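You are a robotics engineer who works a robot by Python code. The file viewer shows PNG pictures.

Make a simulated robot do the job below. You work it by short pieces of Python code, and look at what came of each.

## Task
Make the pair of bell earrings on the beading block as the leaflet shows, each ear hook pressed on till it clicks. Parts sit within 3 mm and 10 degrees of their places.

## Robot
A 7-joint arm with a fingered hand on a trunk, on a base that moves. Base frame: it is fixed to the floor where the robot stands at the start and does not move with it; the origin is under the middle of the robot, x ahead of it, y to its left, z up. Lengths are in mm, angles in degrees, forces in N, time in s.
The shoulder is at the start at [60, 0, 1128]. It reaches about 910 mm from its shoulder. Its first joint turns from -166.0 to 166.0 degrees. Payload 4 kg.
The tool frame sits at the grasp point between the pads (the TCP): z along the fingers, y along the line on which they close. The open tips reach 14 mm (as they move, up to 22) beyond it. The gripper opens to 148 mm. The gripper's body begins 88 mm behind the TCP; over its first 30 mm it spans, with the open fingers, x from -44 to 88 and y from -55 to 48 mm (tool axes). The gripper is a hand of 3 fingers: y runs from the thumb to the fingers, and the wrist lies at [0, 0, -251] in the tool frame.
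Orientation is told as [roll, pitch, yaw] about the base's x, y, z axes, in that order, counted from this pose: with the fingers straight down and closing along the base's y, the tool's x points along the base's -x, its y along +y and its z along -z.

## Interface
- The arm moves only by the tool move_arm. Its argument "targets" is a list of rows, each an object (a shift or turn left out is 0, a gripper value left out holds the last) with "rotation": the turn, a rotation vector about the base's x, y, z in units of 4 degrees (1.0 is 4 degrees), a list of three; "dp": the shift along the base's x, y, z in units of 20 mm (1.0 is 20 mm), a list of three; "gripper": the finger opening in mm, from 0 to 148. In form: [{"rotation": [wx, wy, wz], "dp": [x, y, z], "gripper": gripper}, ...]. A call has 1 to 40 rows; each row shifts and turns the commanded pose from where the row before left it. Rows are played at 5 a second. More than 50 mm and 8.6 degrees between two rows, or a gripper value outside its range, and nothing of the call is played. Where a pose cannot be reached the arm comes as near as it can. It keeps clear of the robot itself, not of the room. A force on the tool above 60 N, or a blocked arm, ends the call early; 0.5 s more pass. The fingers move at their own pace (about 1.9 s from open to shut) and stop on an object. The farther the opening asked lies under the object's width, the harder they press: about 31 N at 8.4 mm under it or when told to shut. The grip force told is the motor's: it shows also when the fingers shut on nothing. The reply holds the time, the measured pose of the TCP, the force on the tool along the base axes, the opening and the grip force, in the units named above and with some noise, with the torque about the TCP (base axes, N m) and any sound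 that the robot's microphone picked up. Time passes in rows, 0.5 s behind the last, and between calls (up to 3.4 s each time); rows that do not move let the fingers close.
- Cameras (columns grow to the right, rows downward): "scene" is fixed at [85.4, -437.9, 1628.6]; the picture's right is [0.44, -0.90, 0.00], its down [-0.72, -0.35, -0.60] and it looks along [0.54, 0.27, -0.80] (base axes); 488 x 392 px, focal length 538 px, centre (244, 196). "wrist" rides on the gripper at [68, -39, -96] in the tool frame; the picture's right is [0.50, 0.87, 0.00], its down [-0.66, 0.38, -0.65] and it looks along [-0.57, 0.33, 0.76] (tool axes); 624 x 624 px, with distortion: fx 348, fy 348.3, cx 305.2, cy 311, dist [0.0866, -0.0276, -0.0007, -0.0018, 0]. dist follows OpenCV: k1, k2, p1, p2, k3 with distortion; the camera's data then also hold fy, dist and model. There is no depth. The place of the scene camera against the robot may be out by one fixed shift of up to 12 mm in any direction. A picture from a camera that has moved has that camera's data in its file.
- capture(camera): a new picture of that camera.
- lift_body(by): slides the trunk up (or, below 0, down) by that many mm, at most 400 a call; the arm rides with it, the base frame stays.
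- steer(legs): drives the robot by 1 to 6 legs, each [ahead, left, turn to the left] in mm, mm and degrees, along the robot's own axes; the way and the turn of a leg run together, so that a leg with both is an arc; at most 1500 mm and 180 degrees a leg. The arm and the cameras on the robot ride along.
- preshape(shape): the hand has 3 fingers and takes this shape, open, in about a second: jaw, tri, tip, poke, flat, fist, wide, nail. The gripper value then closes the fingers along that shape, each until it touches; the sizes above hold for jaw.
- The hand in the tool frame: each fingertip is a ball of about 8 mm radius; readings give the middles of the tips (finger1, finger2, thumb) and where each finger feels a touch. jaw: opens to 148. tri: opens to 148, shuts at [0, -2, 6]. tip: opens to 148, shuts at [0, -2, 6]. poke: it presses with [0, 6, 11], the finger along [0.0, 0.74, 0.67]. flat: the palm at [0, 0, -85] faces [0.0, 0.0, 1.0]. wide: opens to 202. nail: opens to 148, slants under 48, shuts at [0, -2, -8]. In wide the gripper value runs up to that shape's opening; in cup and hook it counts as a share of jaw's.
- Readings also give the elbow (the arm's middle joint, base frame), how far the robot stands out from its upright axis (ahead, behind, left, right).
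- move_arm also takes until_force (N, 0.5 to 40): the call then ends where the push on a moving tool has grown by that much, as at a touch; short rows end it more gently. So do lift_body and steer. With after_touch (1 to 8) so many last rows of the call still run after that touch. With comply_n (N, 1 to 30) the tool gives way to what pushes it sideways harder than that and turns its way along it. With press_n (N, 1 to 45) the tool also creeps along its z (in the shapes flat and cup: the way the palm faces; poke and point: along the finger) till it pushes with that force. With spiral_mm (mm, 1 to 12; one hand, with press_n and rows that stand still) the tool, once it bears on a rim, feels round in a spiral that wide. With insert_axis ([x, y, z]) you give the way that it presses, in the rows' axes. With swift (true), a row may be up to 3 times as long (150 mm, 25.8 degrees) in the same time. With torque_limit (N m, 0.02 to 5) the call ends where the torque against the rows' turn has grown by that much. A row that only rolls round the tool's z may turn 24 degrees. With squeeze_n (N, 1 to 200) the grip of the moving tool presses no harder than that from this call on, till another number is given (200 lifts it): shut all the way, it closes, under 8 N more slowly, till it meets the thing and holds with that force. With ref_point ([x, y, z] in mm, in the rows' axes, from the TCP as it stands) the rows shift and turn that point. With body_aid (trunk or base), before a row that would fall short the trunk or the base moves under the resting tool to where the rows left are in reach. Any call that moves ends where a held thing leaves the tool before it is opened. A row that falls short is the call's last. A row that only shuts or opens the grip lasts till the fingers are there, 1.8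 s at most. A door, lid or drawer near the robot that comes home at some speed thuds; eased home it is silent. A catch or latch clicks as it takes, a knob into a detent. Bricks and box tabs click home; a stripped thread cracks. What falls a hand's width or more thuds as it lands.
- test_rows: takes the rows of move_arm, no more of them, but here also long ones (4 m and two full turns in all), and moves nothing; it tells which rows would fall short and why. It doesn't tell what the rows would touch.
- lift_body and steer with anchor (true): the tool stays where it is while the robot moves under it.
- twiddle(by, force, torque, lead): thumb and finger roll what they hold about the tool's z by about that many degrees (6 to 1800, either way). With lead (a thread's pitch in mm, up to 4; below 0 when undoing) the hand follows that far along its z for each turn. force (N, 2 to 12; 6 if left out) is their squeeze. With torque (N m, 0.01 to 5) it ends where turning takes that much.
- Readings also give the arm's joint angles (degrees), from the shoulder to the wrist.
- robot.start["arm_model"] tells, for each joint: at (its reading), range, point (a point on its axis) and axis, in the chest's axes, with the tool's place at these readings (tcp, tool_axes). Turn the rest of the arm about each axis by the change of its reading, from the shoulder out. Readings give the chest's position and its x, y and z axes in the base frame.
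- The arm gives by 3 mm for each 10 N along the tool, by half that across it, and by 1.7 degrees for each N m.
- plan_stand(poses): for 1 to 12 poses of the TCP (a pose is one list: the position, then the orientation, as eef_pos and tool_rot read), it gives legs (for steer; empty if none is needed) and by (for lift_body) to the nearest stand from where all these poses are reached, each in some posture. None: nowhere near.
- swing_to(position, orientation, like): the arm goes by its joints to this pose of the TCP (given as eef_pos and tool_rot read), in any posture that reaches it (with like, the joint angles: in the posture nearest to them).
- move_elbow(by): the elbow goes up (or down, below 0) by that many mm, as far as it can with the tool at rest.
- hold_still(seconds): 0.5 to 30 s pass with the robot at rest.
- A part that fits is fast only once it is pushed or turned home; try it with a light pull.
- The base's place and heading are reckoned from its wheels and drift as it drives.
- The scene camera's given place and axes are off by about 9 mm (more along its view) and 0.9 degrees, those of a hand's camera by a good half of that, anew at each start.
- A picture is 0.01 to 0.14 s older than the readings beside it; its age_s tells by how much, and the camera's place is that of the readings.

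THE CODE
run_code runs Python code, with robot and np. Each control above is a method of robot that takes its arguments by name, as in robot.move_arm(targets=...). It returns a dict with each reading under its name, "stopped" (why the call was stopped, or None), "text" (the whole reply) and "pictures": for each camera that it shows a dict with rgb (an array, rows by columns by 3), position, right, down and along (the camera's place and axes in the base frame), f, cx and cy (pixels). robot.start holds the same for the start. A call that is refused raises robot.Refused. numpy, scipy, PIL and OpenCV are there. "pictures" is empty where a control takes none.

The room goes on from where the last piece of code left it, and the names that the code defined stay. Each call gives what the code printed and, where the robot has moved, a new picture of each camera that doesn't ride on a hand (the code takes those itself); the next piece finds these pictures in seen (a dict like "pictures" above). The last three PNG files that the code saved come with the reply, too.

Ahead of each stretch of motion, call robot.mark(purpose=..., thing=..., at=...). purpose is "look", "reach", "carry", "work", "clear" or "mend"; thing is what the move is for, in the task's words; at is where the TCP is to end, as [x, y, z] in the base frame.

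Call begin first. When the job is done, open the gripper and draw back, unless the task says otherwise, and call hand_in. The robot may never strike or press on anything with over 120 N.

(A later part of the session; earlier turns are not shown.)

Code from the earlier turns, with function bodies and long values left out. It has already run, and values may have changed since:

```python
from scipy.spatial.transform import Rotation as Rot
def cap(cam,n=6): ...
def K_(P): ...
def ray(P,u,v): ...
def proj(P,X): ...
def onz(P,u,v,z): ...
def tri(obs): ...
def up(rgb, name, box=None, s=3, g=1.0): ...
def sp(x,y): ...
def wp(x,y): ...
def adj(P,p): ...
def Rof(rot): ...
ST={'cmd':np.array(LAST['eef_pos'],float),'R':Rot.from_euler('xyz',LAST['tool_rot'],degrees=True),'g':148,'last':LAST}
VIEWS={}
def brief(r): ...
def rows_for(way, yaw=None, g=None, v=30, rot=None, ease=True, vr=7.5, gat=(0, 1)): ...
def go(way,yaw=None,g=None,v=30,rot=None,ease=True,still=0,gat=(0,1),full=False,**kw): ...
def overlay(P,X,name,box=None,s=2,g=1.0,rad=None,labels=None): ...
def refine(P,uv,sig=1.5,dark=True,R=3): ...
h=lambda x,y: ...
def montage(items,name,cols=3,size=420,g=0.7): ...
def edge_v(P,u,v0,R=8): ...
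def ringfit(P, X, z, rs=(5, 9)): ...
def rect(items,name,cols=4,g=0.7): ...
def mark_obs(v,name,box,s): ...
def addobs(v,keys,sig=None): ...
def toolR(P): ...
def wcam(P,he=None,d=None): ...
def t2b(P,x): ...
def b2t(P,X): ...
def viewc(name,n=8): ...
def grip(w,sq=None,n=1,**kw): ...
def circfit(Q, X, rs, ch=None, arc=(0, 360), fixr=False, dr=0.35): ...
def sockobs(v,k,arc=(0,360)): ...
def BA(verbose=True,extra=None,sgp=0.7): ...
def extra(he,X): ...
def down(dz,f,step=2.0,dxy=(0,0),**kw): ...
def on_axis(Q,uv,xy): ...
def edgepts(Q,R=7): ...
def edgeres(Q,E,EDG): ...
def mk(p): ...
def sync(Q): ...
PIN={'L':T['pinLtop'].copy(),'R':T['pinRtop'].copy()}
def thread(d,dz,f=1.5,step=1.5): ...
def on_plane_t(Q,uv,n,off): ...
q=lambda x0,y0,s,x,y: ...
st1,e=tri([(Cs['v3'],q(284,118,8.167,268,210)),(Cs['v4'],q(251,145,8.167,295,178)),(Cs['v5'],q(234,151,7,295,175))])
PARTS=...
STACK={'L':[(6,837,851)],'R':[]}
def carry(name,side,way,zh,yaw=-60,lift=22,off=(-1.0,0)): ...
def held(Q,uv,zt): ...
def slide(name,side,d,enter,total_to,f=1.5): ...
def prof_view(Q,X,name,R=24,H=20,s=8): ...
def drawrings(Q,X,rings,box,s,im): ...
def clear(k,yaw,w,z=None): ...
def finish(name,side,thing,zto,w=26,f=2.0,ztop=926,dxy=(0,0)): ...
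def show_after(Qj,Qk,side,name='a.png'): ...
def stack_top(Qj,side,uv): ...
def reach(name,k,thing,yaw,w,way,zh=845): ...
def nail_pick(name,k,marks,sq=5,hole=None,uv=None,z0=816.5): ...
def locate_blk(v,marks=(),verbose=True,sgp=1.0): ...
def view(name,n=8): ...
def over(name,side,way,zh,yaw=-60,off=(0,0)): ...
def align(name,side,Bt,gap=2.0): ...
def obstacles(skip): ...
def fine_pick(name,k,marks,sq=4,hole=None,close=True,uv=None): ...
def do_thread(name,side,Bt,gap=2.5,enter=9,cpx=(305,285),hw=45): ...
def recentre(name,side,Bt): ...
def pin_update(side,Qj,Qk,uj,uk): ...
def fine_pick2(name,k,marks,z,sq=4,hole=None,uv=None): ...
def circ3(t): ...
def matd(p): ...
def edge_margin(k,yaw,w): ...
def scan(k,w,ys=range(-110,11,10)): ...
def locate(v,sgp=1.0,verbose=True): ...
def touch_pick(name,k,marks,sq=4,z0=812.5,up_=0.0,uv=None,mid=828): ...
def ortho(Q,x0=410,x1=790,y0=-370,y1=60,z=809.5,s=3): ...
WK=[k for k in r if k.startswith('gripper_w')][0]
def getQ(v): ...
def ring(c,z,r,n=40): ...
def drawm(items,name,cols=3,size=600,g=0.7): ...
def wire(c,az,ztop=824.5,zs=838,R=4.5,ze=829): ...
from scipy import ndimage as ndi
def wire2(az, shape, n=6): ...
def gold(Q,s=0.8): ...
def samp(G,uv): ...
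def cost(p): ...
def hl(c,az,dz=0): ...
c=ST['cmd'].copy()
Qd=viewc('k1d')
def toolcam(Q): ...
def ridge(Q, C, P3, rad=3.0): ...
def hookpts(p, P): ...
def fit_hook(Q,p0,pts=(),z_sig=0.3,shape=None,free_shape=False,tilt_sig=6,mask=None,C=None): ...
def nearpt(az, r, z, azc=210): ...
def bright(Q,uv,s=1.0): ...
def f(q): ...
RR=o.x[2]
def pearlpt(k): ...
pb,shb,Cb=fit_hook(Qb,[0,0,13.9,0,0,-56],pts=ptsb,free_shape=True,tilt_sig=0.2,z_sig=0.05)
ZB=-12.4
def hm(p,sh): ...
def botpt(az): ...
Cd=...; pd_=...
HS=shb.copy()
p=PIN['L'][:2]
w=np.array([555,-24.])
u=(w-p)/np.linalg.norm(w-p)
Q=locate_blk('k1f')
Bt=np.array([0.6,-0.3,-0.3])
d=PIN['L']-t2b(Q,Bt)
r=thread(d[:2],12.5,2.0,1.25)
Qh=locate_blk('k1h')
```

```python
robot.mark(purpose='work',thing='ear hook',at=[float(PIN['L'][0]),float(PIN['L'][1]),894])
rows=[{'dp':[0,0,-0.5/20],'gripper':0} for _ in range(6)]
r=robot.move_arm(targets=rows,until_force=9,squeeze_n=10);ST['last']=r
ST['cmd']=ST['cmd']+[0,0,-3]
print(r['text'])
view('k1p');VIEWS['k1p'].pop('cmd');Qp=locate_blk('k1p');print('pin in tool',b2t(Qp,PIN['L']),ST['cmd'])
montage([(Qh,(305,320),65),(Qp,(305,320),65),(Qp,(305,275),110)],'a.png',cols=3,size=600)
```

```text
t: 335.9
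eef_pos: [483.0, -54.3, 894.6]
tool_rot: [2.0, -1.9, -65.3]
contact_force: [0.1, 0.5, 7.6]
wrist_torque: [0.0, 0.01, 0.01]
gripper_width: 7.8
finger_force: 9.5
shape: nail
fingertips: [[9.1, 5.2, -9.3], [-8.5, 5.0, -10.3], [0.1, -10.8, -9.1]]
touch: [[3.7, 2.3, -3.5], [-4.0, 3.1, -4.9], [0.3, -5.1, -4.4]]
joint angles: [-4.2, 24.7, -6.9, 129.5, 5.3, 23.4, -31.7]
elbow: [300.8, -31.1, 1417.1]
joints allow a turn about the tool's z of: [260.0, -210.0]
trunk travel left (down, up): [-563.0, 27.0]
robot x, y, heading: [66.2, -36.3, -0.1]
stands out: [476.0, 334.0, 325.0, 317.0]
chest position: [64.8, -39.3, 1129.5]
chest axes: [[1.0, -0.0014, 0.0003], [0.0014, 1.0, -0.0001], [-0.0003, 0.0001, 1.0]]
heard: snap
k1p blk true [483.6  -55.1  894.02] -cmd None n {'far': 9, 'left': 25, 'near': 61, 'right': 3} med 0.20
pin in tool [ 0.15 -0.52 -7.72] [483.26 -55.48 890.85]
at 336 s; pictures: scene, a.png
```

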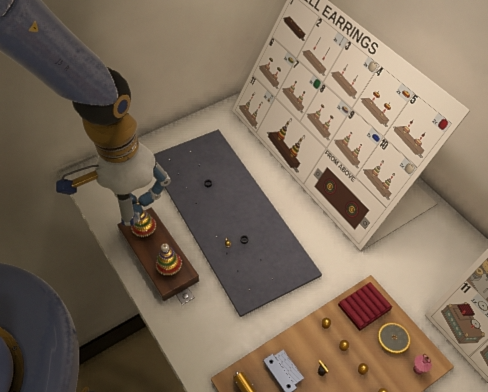

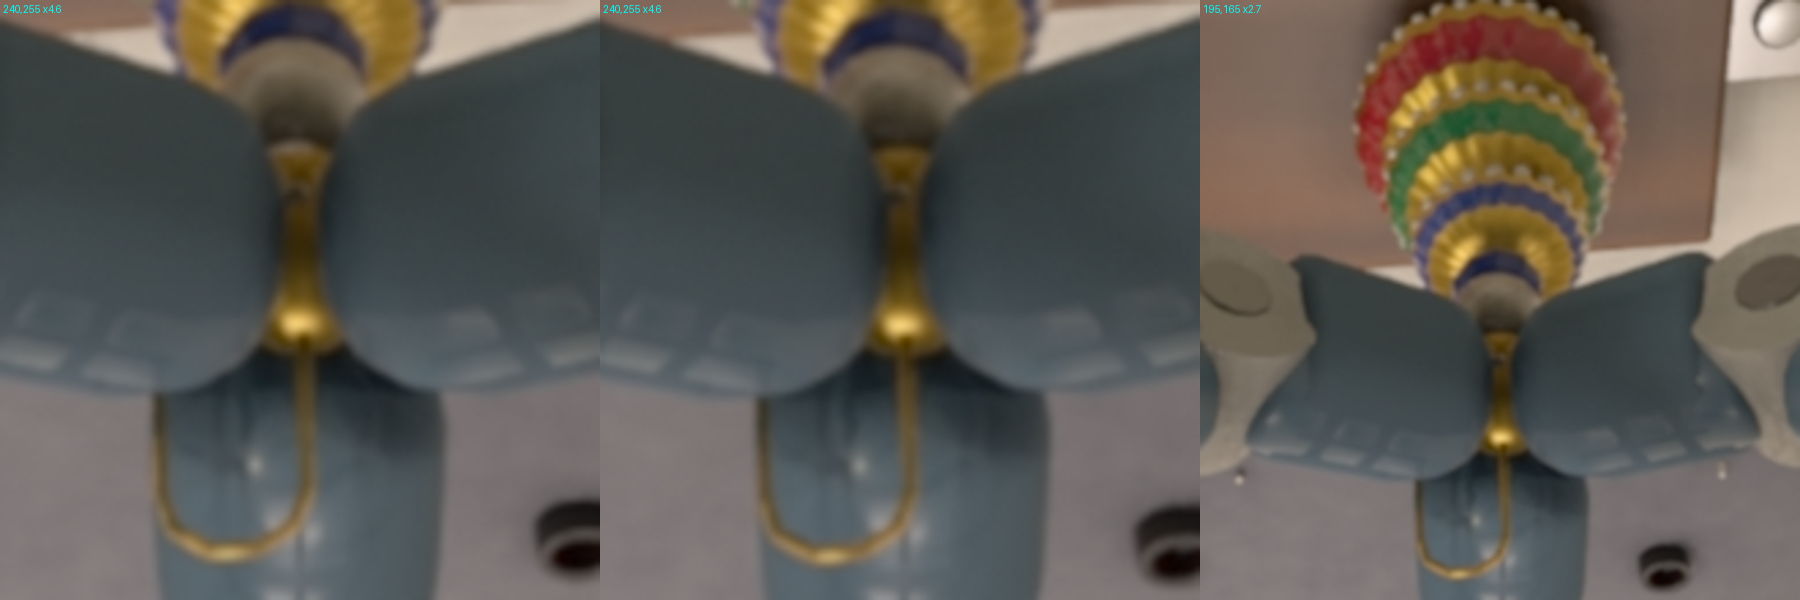

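```python
rows=[{'dp':[0,0,1.0/20]} for _ in range(5)]
r=robot.move_arm(targets=rows,until_force=10.5,squeeze_n=6);ST['last']=r
ST['cmd']=ST['cmd']+[0,0,5]
print(brief(r),[l for l in r['text'].split('\n') if l.startswith(('heard','stopped','touch'))])
view('k1q');VIEWS['k1q'].pop('cmd');Qq=locate_blk('k1q');print('pin in tool',b2t(Qq,PIN['L']),ST['cmd'])
montage([(Qp,(305,250),100),(Qq,(305,250),100)],'a.png',cols=2,size=800)
from skimage.registration import phase_cross_correlation
```

```text
t 337.4 pos [482.5, -55.0, 896.9] rot [1.9, -1.9, -65.2] F [0.8, -0.6, 0.2] w 6.4 ff 6.5 stop None ['touch: [[4.0, 2.6, -4.0], [-3.9, 2.7, -3.9], [-0.4, -4.9, -6.7]]']
k1q blk true [483.1  -54.98 896.58] -cmd None n {'far': 10, 'left': 25, 'near': 62, 'right': 4} med 0.19
pin in tool [-0.07 -0.21 -5.14] [483.26 -55.48 895.85]
Traceback (most recent call last):
  File "code164", line 7, in <module>
    from skimage.registration import phase_cross_correlation
ModuleNotFoundError: No module named 'skimage'
at 338 s; pictures: scene, a.png
```

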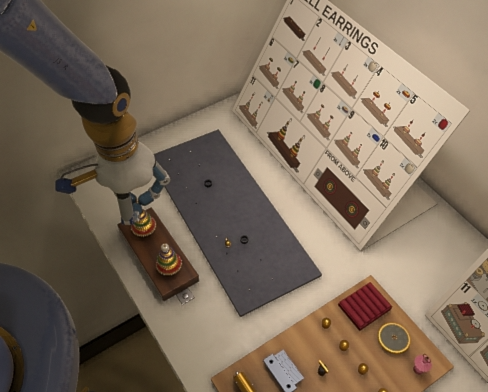

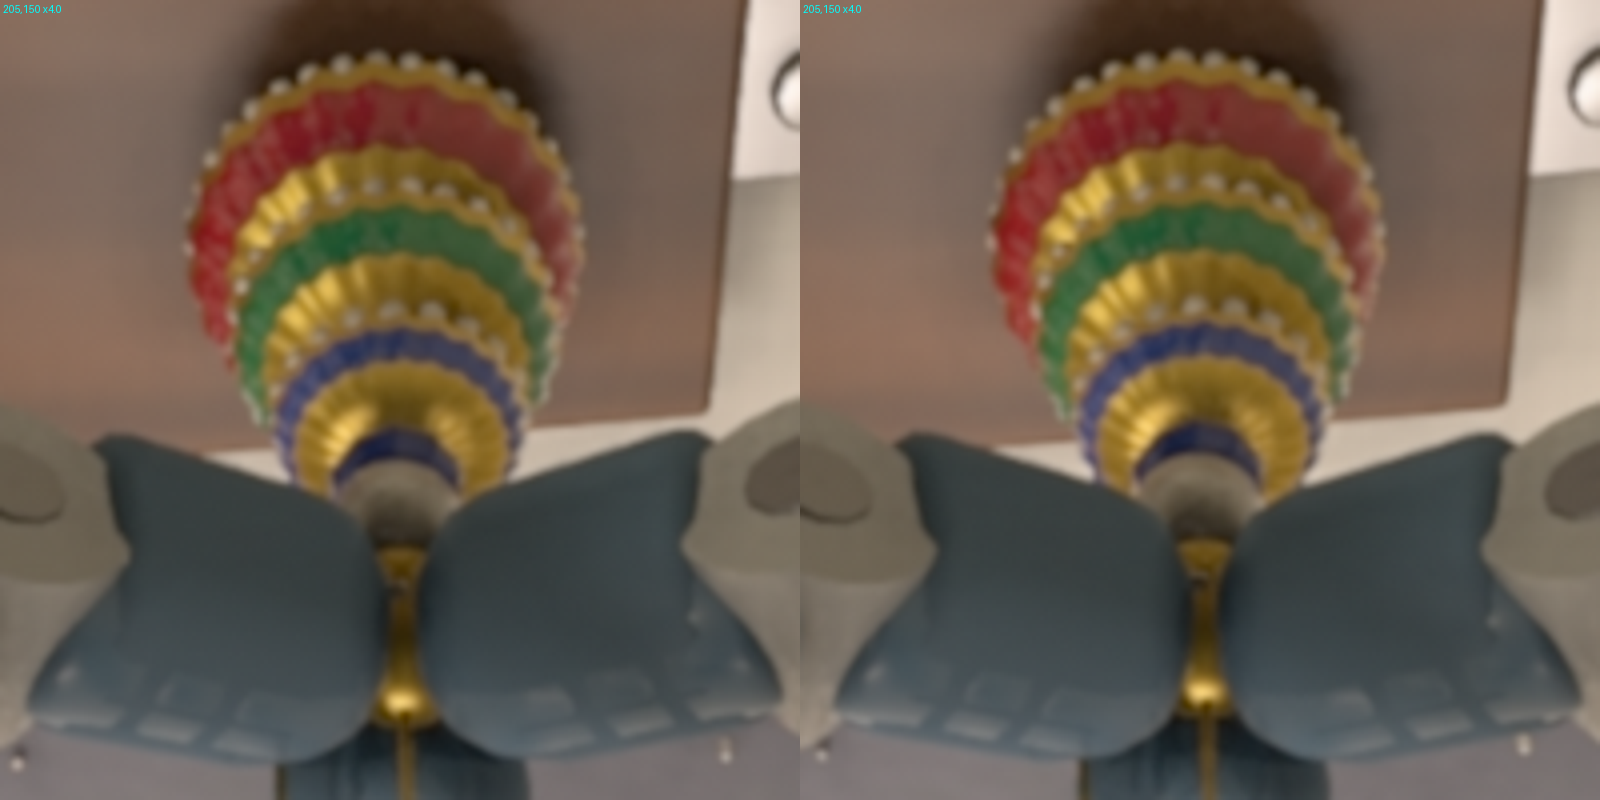

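```python
r=down(2.6,1.8,0.9)
view('k1r');VIEWS['k1r'].pop('cmd');Qr=locate_blk('k1r')
robot.mark(purpose='clear',thing='ear hook',at=[float(PIN['L'][0]),float(PIN['L'][1]),935])
r=grip(25)
view('k1j');VIEWS['k1j'].pop('cmd');Qj=locate_blk('k1j');sync(Qj)
montage([(Qr,(305,300),100),(Qj,(305,300),100)],'a.png',cols=2,size=800)
```

```text
t 339.2 pos [482.9, -56.8, 896.0] rot [2.1, -1.9, -65.2] F [-0.1, 0.7, 1.3] w 6.8 ff 6.9 stop stopped in row 3: the force on the tool changed by as mu
['fingertips: [[9.1, 5.2, -9.3], [-8.7, 4.8, -9.6], [0.1, -10.8, -9.1]]', 'touch: [[3.4, 3.7, -2.9], [-4.3, 2.8, -4.3], [-0.8, -5.1, -5.6]]']
k1r blk true [483.57 -55.54 895.49] -cmd None n {'far': 10, 'left': 25, 'near': 61, 'right': 4} med 0.21
t 340.6 pos [483.0, -56.8, 895.6] rot [1.9, -2.0, -65.2] F [0.1, -0.9, -1.1] w 23.6 ff 0.0 stop None [[16.7, 8.9, -8.3], [-16.8, 10.2, -8.2], [0.3, -19.7, -7.7]] []
k1j blk true [483.69 -55.4  895.01] -cmd None n {'far': 6, 'left': 25, 'near': 61, 'right': 4} med 0.18
at 341 s; pictures: scene, a.png
```

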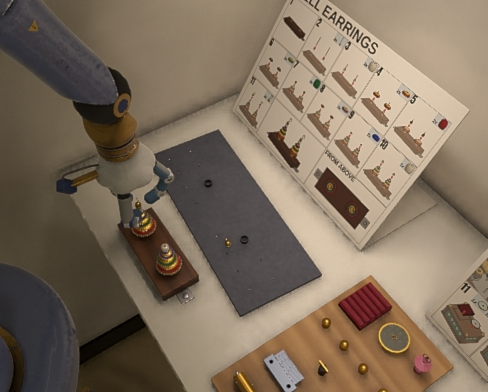

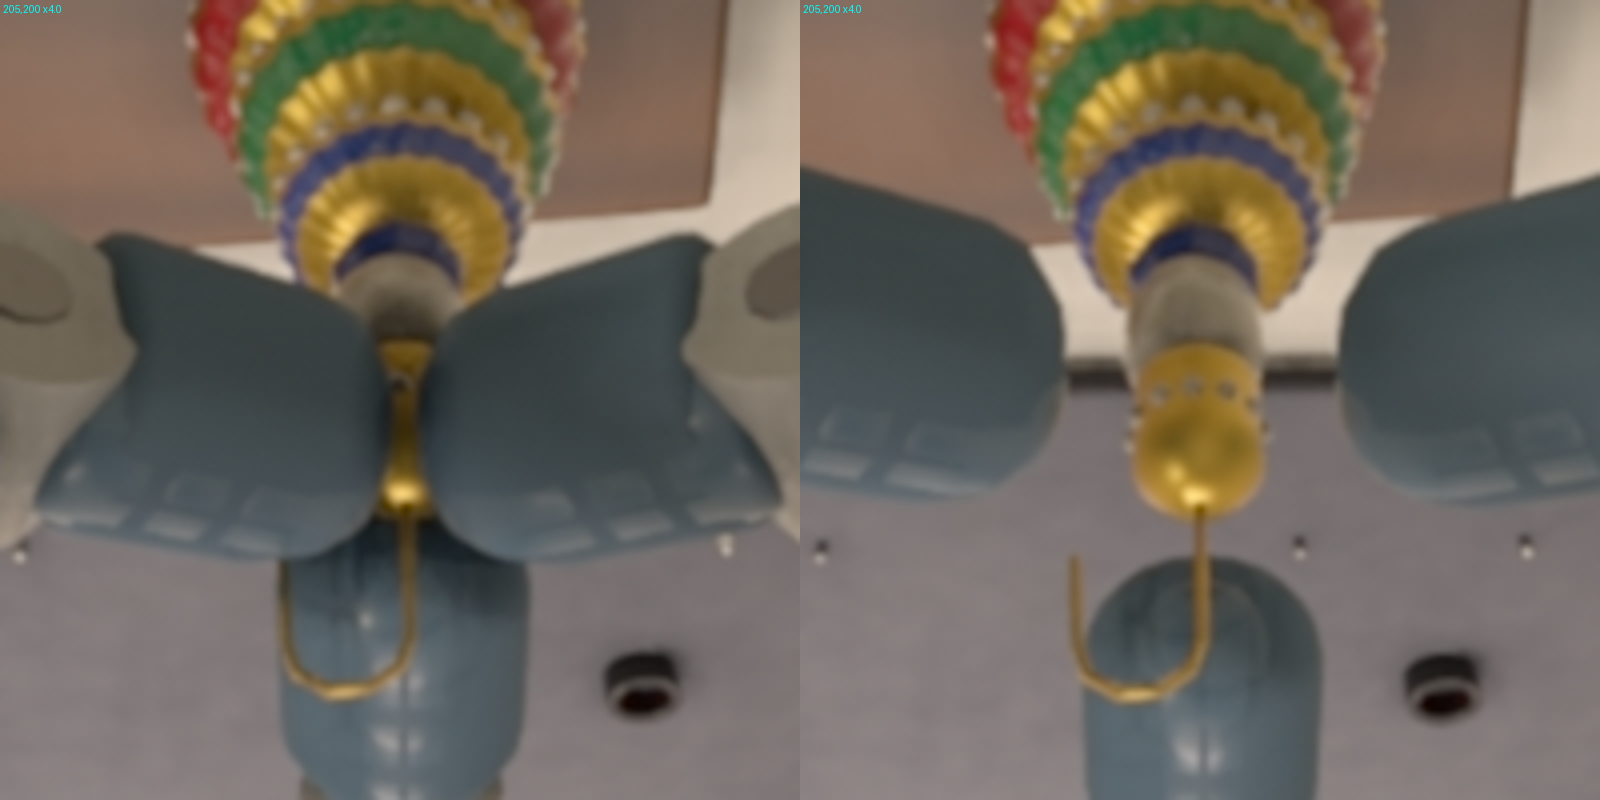

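```python
def darkpt(Q,uv,s=0.8):
    a=Q['rgb'].astype(float);G=ndi.gaussian_filter(a[...,2]/(a[...,0]+5),s)
    xs=np.linspace(-2,2,33);U,V=np.meshgrid(uv[0]+xs,uv[1]+xs);v=ndi.map_coordinates(G,[V.ravel(),U.ravel()],order=3);i=v.argmax();return np.array([U.ravel()[i],V.ravel()[i]])
pp=[darkpt(Qj,(205+(u-800)/4-.5,200+v/4-.5)) for u,v in[(1136,412),(1158,393),(1192,385),(1227,389),(1254,404)]];print(np.round(pp,1))
pts=[(pearlpt(k+1),pp[k],(0,1),0.35) for k in range(5)]
pj,_,Cj=fit_hook(Qj,[*PIN['L'][:2],907,0,0,-120],pts=pts,shape=HS,z_sig=0.7,C=Qj)
print('bottom',hookpts(pj,np.array([[0,0,ZB]])),PIN['L'])
drawm([(Qj,(305,330),65,hm(pj,HS))],'a.png',cols=1,size=780)
```

```text
[[286.5 300.5]
 [294.  298.8]
 [302.6 295.9]
 [311.5 296.9]
 [320.  301.2]]
pose [ 482.07  -54.5   908.79    0.52    1.09 -120.28] sd [0.27 0.21 0.35 0.48 0.7  1.03] shape [12.48  4.25  8.84  4.5 ] rms 1.9 24
bottom [[481.83 -54.38 896.39]] [482.72 -55.06 901.71]
at 341 s; pictures: a.png
```

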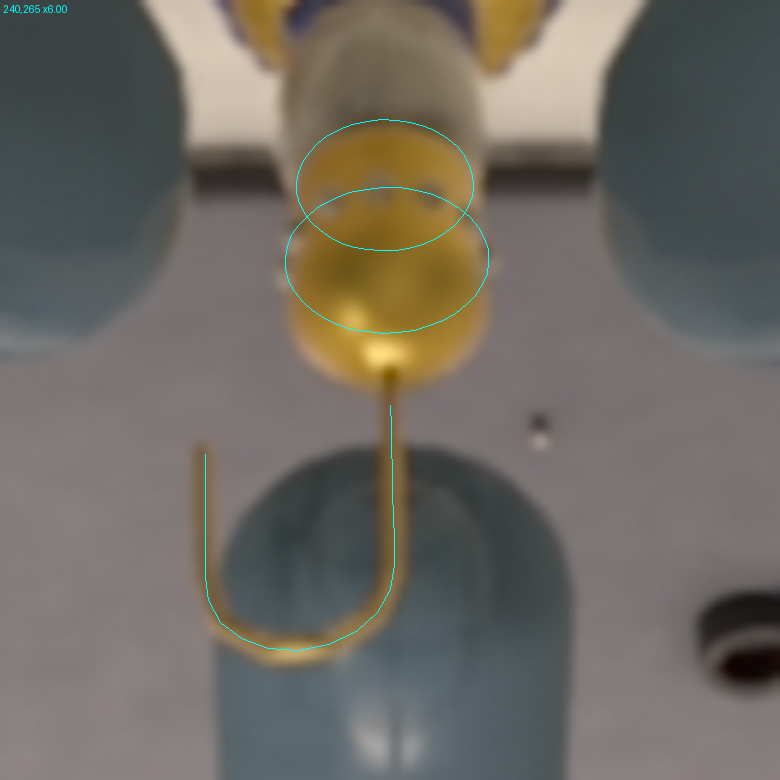

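```python
r=go([[PIN['L'][0]+0.3,PIN['L'][1]-0.3,935]],rot=[0,0,-65.3],v=16)
view('k1k');Qk=locate_blk('k1k');sync(Qk)
STACK['L']+=[(5.3,895,908),(9.5,908,926)]
X=PARTS['hook1'][0]
robot.mark(purpose='reach',thing='ear hook',at=[float(X[0]),float(X[1]),810.3])
r=go([[498,-98,936],[524,-180,895],[X[0],X[1],872],[X[0],X[1],851]],yaw=-120,v=32,still=1)
Qa=viewc('k2a')
ph=np.array([*st1[:2],824.3,0,0,-172])
drawm([(Qk,(305,250),100,[]),(Qa,np.array([st1[0],st1[1],826.]),50,hm(ph,HS)),(Qa,(312,312),312,hm(ph,HS))],'a.png',cols=3,size=620)
```

```text
t 341.9 pos [482.6, -55.6, 936.4] rot [0.1, -0.2, -65.3] F [-0.7, 0.2, -0.3] w 23.5 ff 0.1 stop None
k1k blk true [482.63 -55.81 935.27] -cmd [-0.39 -0.45  0.27] n {'far': 36, 'left': 25, 'near': 67, 'right': 17} med 0.14
t 344.6 pos [527.4, -196.3, 851.7] rot [-0.3, -0.2, -120.0] F [-0.4, -0.8, 0.3] w 23.5 ff 0.0 stop None
at 345 s; pictures: scene, a.png
```

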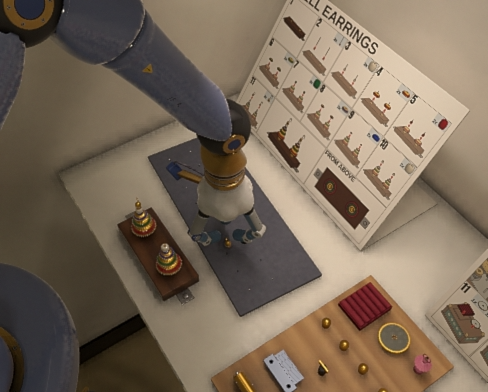

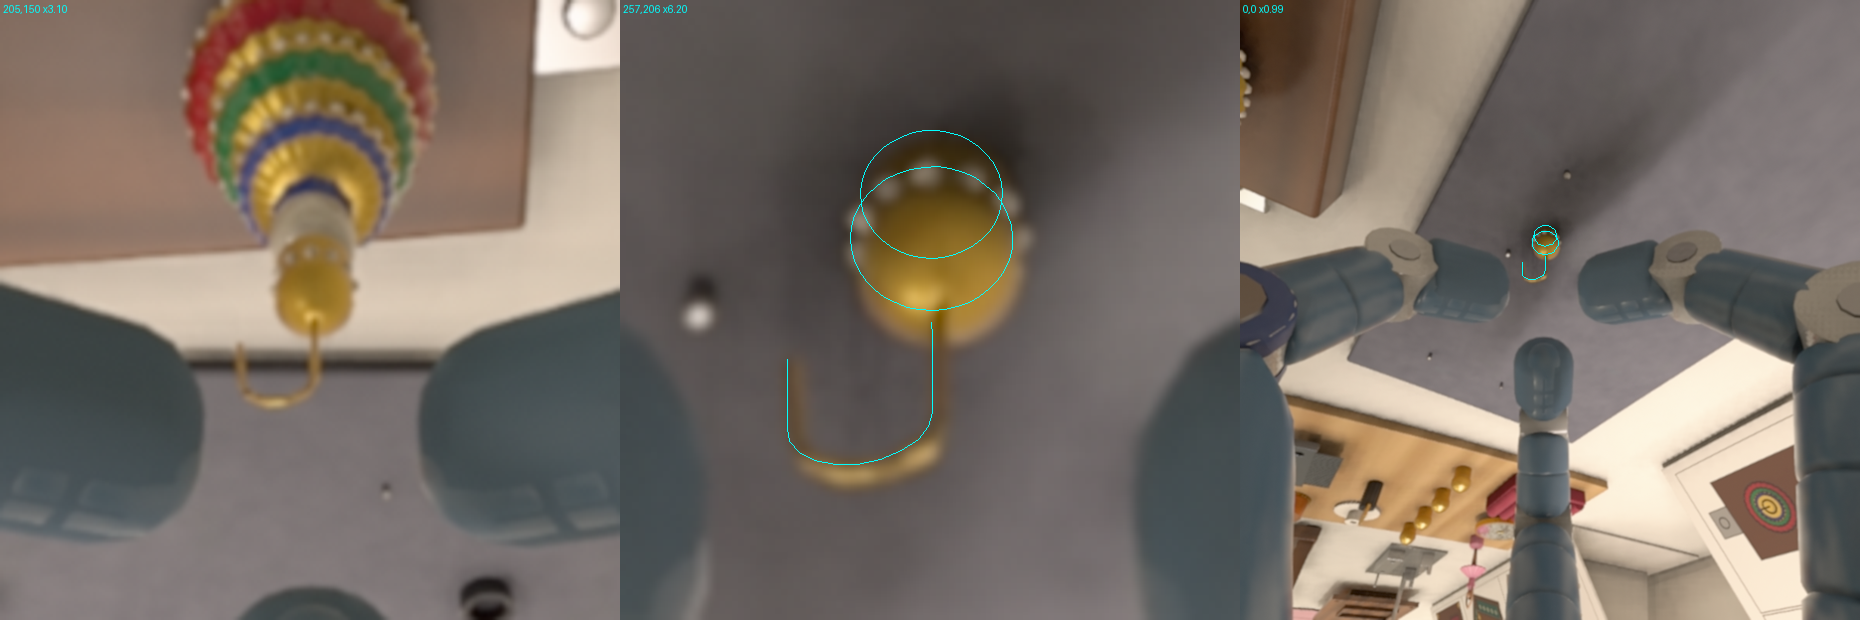

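```python
pa=[np.array([257+(u-620)/6.2-.5,206+v/6.2-.5]) for u,v in[(857,218),(886,187),(926,174),(975,177),(1010,202)]]
p_,_,_=fit_hook(Qa,[*st1[:2],824.3,0,0,-172],pts=[(pearlpt(k+1),pa[k],(0,1),0.35) for k in range(5)],shape=HS,z_sig=0.3,tilt_sig=0.3,C=Qa)
sync(Qa);X=p_[:3].copy()
r=go([[X[0],X[1],846],[X[0],X[1],810.3]],v=11,still=1);print(r['fingertips'],r.get('touch'))
Qb=viewc('k2b');Cb=toolcam(Qb)
drawm([(Cb,(305,330),65,hm(np.array([0,0,13.5,0,0,p_[5]+120]),HS))],'a.png',cols=1,size=780)
```

```text
pose [ 528.76 -196.91  824.43    0.49    0.16 -171.66] sd [0.05 0.2  0.31 0.34 0.29 0.85] shape [12.48  4.25  8.84  4.5 ] rms 1.08 23
t 345.9 pos [529.0, -196.9, 810.3] rot [-0.3, -0.1, -119.8] F [-1.3, 0.5, -0.3] w 23.5 ff 0.0 stop None
[[16.7, 8.9, -8.3], [-17.5, 10.2, -7.6], [0.3, -19.7, -7.7]] None
at 346 s; pictures: scene, a.png
```

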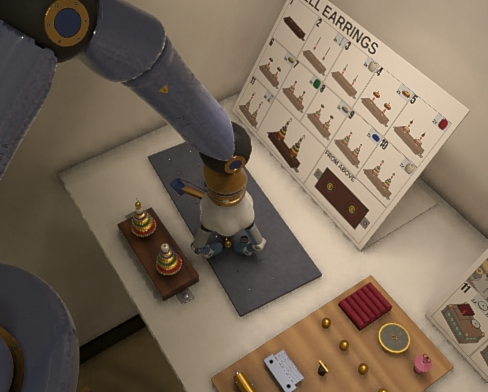

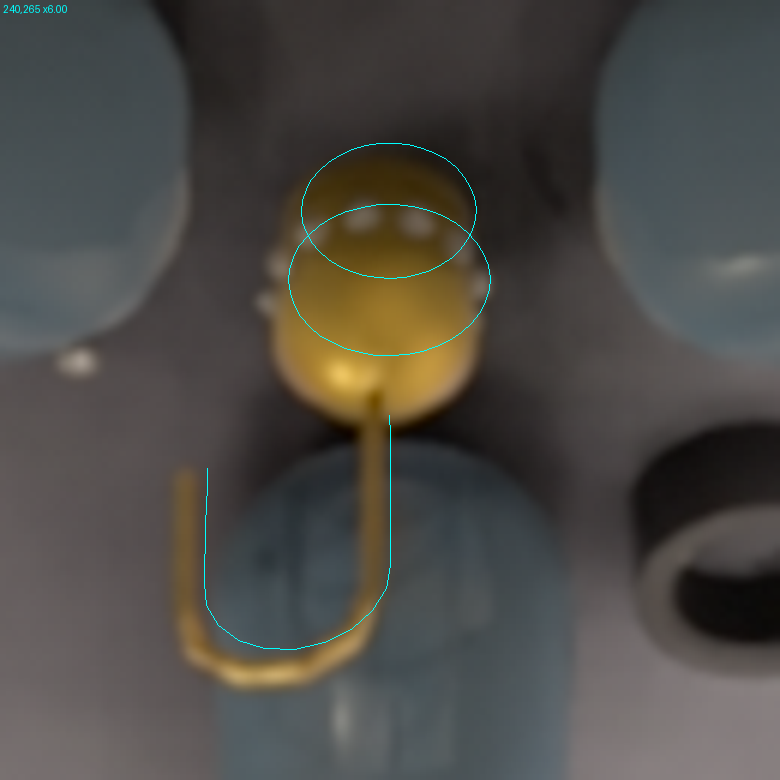

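```python
r=grip(0,6,3);Qc=viewc('k2c')
robot.mark(purpose='carry',thing='ear hook',at=[float(PIN['R'][0]),float(PIN['R'][1]),896])
if r.get('touch') is not None and r[WK]>6:
    c=ST['cmd'].copy()
    r=go([[c[0],c[1],830]],v=8);print(r['fingertips'],r.get('touch'))
Qd=viewc('k2d')
montage([(Qb,(305,330),65),(Qc,(305,330),65),(Qd,(305,330),65)],'a.png',cols=3,size=650)
```

```text
t 347.5 pos [529.0, -196.8, 810.7] rot [-0.3, -0.1, -119.8] F [-0.2, 0.4, 0.2] w 6.3 ff 3.5 stop None [[9.8, 6.1, -8.3], [-8.8, 5.2, -8.0], [-0.1, -10.6, -8.1]] ['touch: [[5.2, 2.0, -7.5], [-4.2, 1.5, -8.0], [0.7, -5.2, -7.3]]']
t 348.7 pos [528.9, -196.3, 828.9] rot [-0.3, -0.1, -119.8] F [0.5, -0.1, 0.1] w 6.2 ff 4.1 stop None
[[9.8, 6.1, -8.3], [-8.8, 5.2, -8.0], [-0.1, -10.6, -8.1]] [[4.9, 1.8, -7.2], [-3.9, 2.3, -6.8], [2.0, -5.4, -7.7]]
at 349 s; pictures: scene, a.png
```

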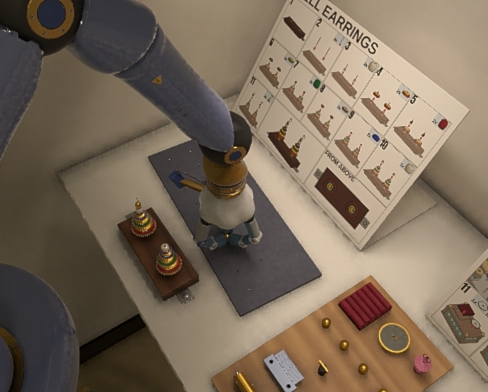

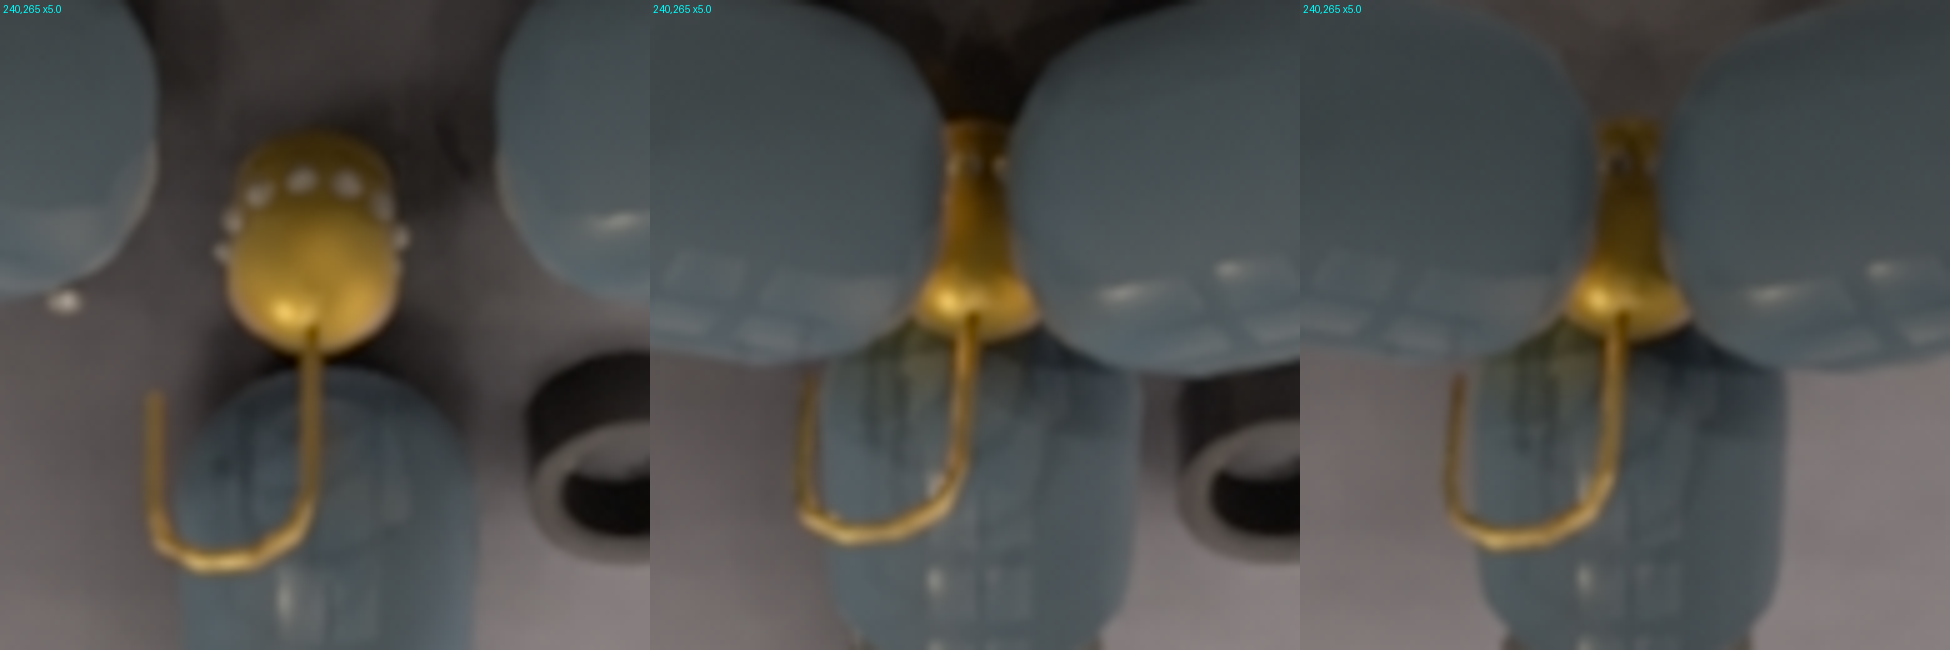

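```python
pbx=[np.array([240+u/5-.5,265+v/5-.5]) for u,v in[(222,252),(233,220),(260,194),(302,180),(347,183),(382,205),(402,237)]]
pb2,sh2,Cb=fit_hook(Qb,[0.8,-0.5,13.9,0,0,-52],pts=[(pearlpt(k),pbx[k],(0,1),0.35) for k in range(7)],shape=HS,free_shape=True,tilt_sig=0.3,z_sig=0.05)
print(proj(Cb,hookpts(pb2,np.array([botpt(-52)]))))
pd2,_,Cd=fit_hook(Qd,pb2+[0,0,0,0,0,0],pts=[(pearlpt(3),(240+318/5-.5,265+162/5-.5),(0,1),0.5),(botpt(-52),(305,265+119/5-.5),(1,),0.6)],shape=sh2,z_sig=0.2)
print('bottom centre',hookpts(pd2,np.array([[0,0,ZB]])),'ring',hookpts(pd2,np.array([[0,0,-6.7]])))
drawm([(Cb,(305,330),65,hm(pb2,sh2)),(Cd,(305,330),65,hm(pd2,sh2))],'a.png',cols=2,size=780)
```

```text
pose [  0.7   -0.47  13.91   0.18   0.09 -52.53] sd [0.07 0.05 0.05 0.26 0.3  0.71] shape [13.22  4.22  9.08  4.5 ] rms 1.02 24
[[302.28 290.08]]
pose [ -0.59  -0.71  13.86   3.5    0.   -49.23] sd [0.25 0.16 0.19 0.46 0.87 1.05] shape [13.22  4.22  9.08  4.5 ] rms 0.95 24
bottom centre [[-0.59  0.05  1.48]] ring [[-0.59 -0.3   7.17]]
at 349 s; pictures: a.png
```

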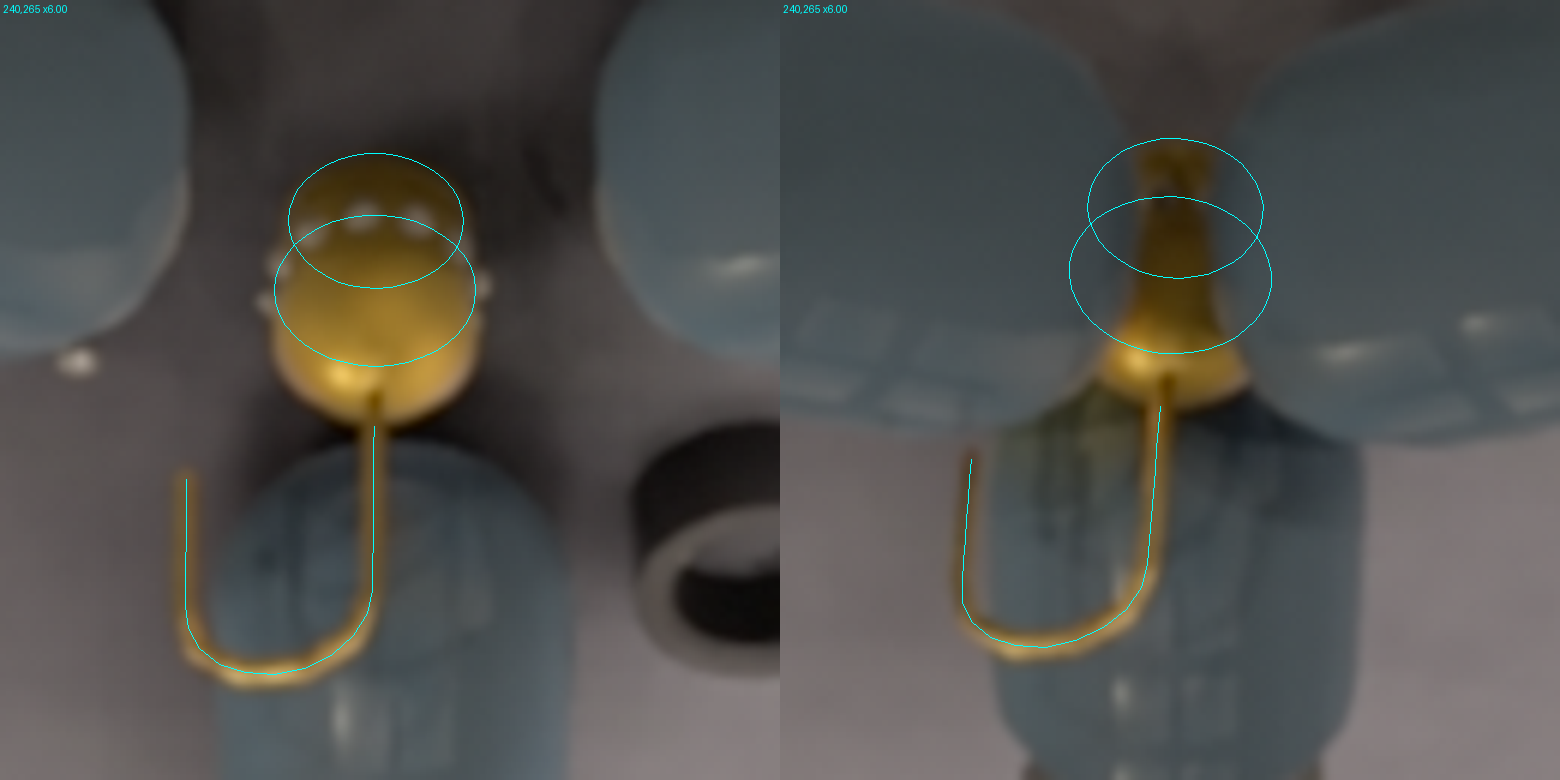

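```python
PARTS.pop('hook1')
p=PIN['R'][:2];w=np.array([487,-167.5]);u=(w-p)/np.linalg.norm(w-p)
r=go([[c[0]-2,c[1]+1,862],[515,-187,894],[*w,912],[*(p+u*12),910.5],[*p,907]],rot=[-3.3,0,-70.7],v=26,still=1);print(r['fingertips'],r.get('touch'))
view('k2f');Q=locate_blk('k2f');sync(Q);print('pin in tool',b2t(Q,PIN['R']),proj(Q,PIN['R']))
montage([(Qd,(305,320),65),(Q,(305,320),65),(Q,(305,275),110)],'a.png',cols=3,size=600)
```

```text
t 350.9 pos [438.2, -131.9, 907.8] rot [-3.3, -0.3, -70.8] F [0.0, 0.5, 0.3] w 5.2 ff 4.0 stop None
[[10.1, 4.9, -8.0], [-8.8, 5.2, -8.0], [-0.1, -10.6, -8.1]] [[5.3, 2.3, -7.1], [-3.8, 2.4, -7.6], [0.4, -4.6, -6.0]]
k2f blk true [ 438.   -132.88  906.9 ] -cmd [ 0.24  0.09 -0.1 ] n {'far': 34, 'left': 5, 'near': 47, 'right': 25} med 0.09
pin in tool [0.02 0.04 5.18] [[304.42 288.1 ]]
at 351 s; pictures: scene, a.png
```

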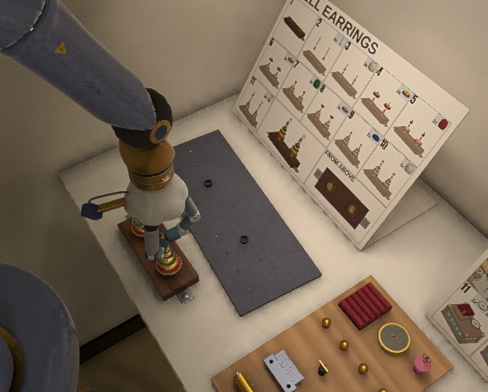

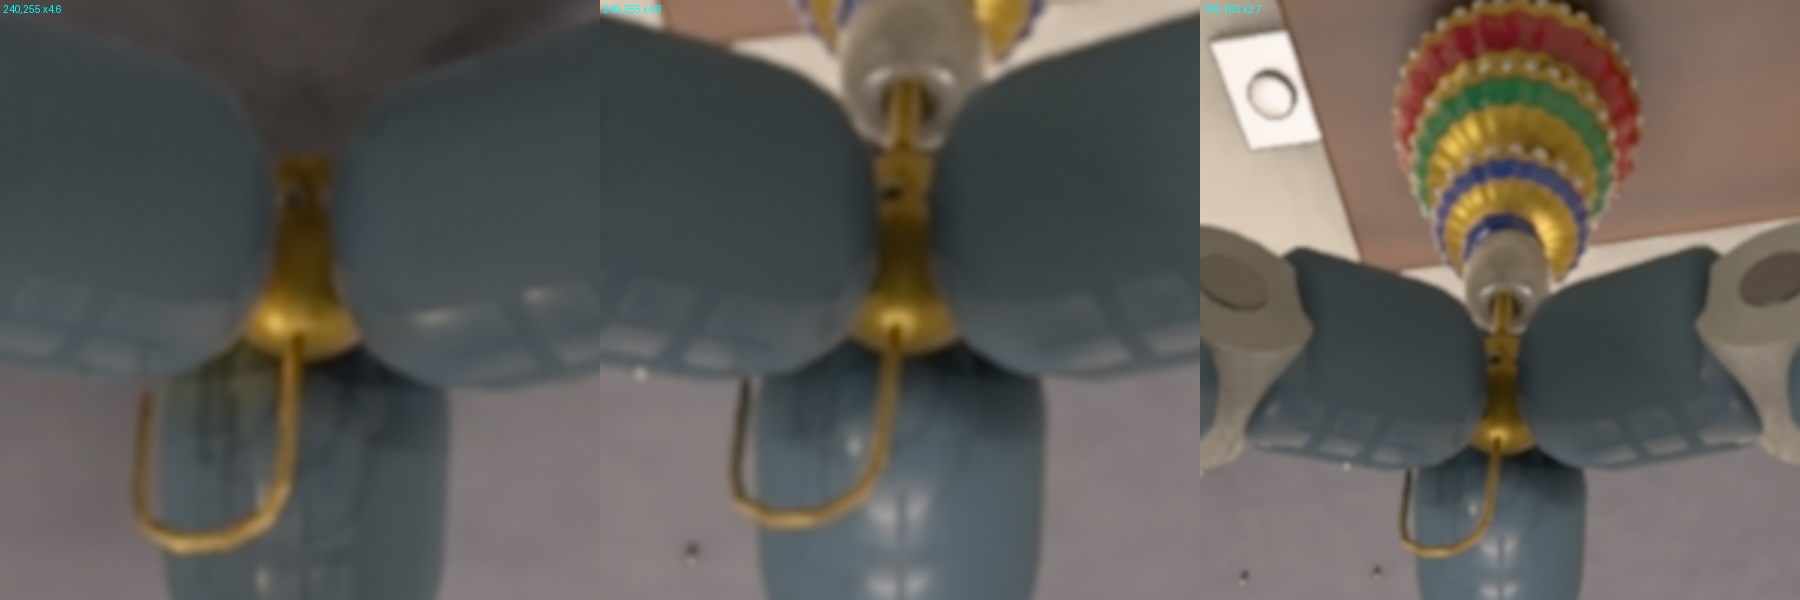

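```python
view('k2g');Qg=locate_blk('k2g')
pg,_,Cg=fit_hook(Qg,pd2+[-0.3,-0.3,0,2.5,-3,0],pts=[(pearlpt(3),(240+291/4.615-.5,255+192/4.615-.5),(0,1),0.6),(botpt(-52),(305,255+152/4.615-.5),(1,),0.9)],shape=sh2,z_sig=0.3,tilt_sig=15)
print('bottom centre',hookpts(pg,np.array([[0,0,ZB]])),'ring',hookpts(pg,np.array([[0,0,-6.7]])))
Cf=toolcam(Q)
drawm([(Cf,(305,325),60,hm(pg,sh2)),(Cg,(305,325),60,hm(pg,sh2))],'a.png',cols=2,size=840)
```

```text
k2g blk true [ 438.   -132.88  906.89] -cmd [ 0. -0. -0.] n {'far': 35, 'left': 5, 'near': 48, 'right': 25} med 0.10
pose [ -1.32  -0.94  13.94   7.04  -1.96 -50.46] sd [0.26 0.17 0.28 0.39 0.7  1.29] shape [13.22  4.22  9.08  4.5 ] rms 0.63 19
bottom centre [[-0.9   0.58  1.64]] ring [[-1.1  -0.12  7.29]]
at 351 s; pictures: a.png
```

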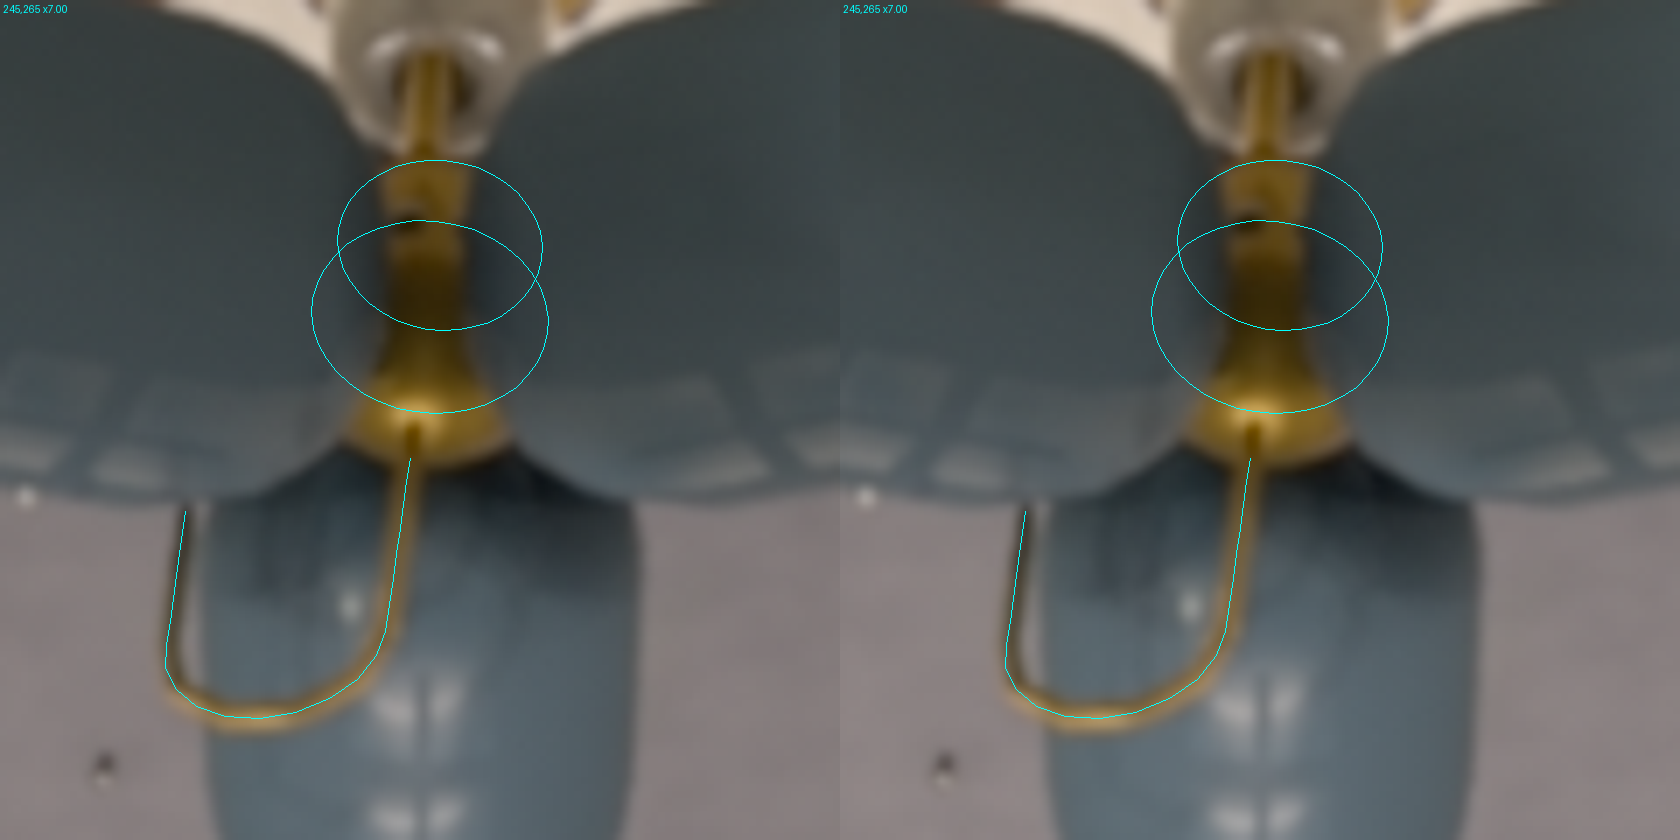

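```python
Bt=np.array([0.6,0.6,-1.2]);rot=[-6.5,1.7,-70.0]
Rn=Rot.from_euler('xyz',rot,degrees=True).as_matrix()@np.diag([-1,1,-1.])
tgt=PIN['R']+[0,0,3.0]-Rn@Bt;print(tgt,tgt-ST['cmd'])
r=go([tgt],rot=rot,v=3,still=1);print(r['fingertips'],r.get('touch'))
view('k2x');Qx=locate_blk('k2x');sync(Qx);print('pin in tool',b2t(Qx,PIN['R']),'rest',PIN['R']-t2b(Qx,Bt))
Cx=toolcam(Qx)
drawm([(Cg,(305,325),60,hm(pg,sh2)),(Cx,(305,325),60,hm(pg,sh2))],'a.png',cols=2,size=840)
```

```text
[ 437.27 -133.76  903.58] [-0.73 -0.88 -3.32]
t 351.8 pos [438.4, -133.7, 904.4] rot [-6.7, 1.7, -70.1] F [1.4, -0.7, 0.2] w 5.2 ff 4.0 stop None
[[10.1, 4.9, -8.0], [-8.8, 5.2, -8.0], [-0.1, -10.6, -8.1]] [[4.4, 2.0, -7.1], [-3.5, 2.2, -7.4], [0.3, -4.9, -5.7]]
k2x blk true [ 437.65 -133.96  903.81] -cmd [ 0.38 -0.21  0.23] n {'far': 16, 'left': 0, 'near': 47, 'right': 23} med 0.11
pin in tool [0.83 0.69 2.05] rest [-0.39  0.2  -3.23]
at 352 s; pictures: scene, a.png
```

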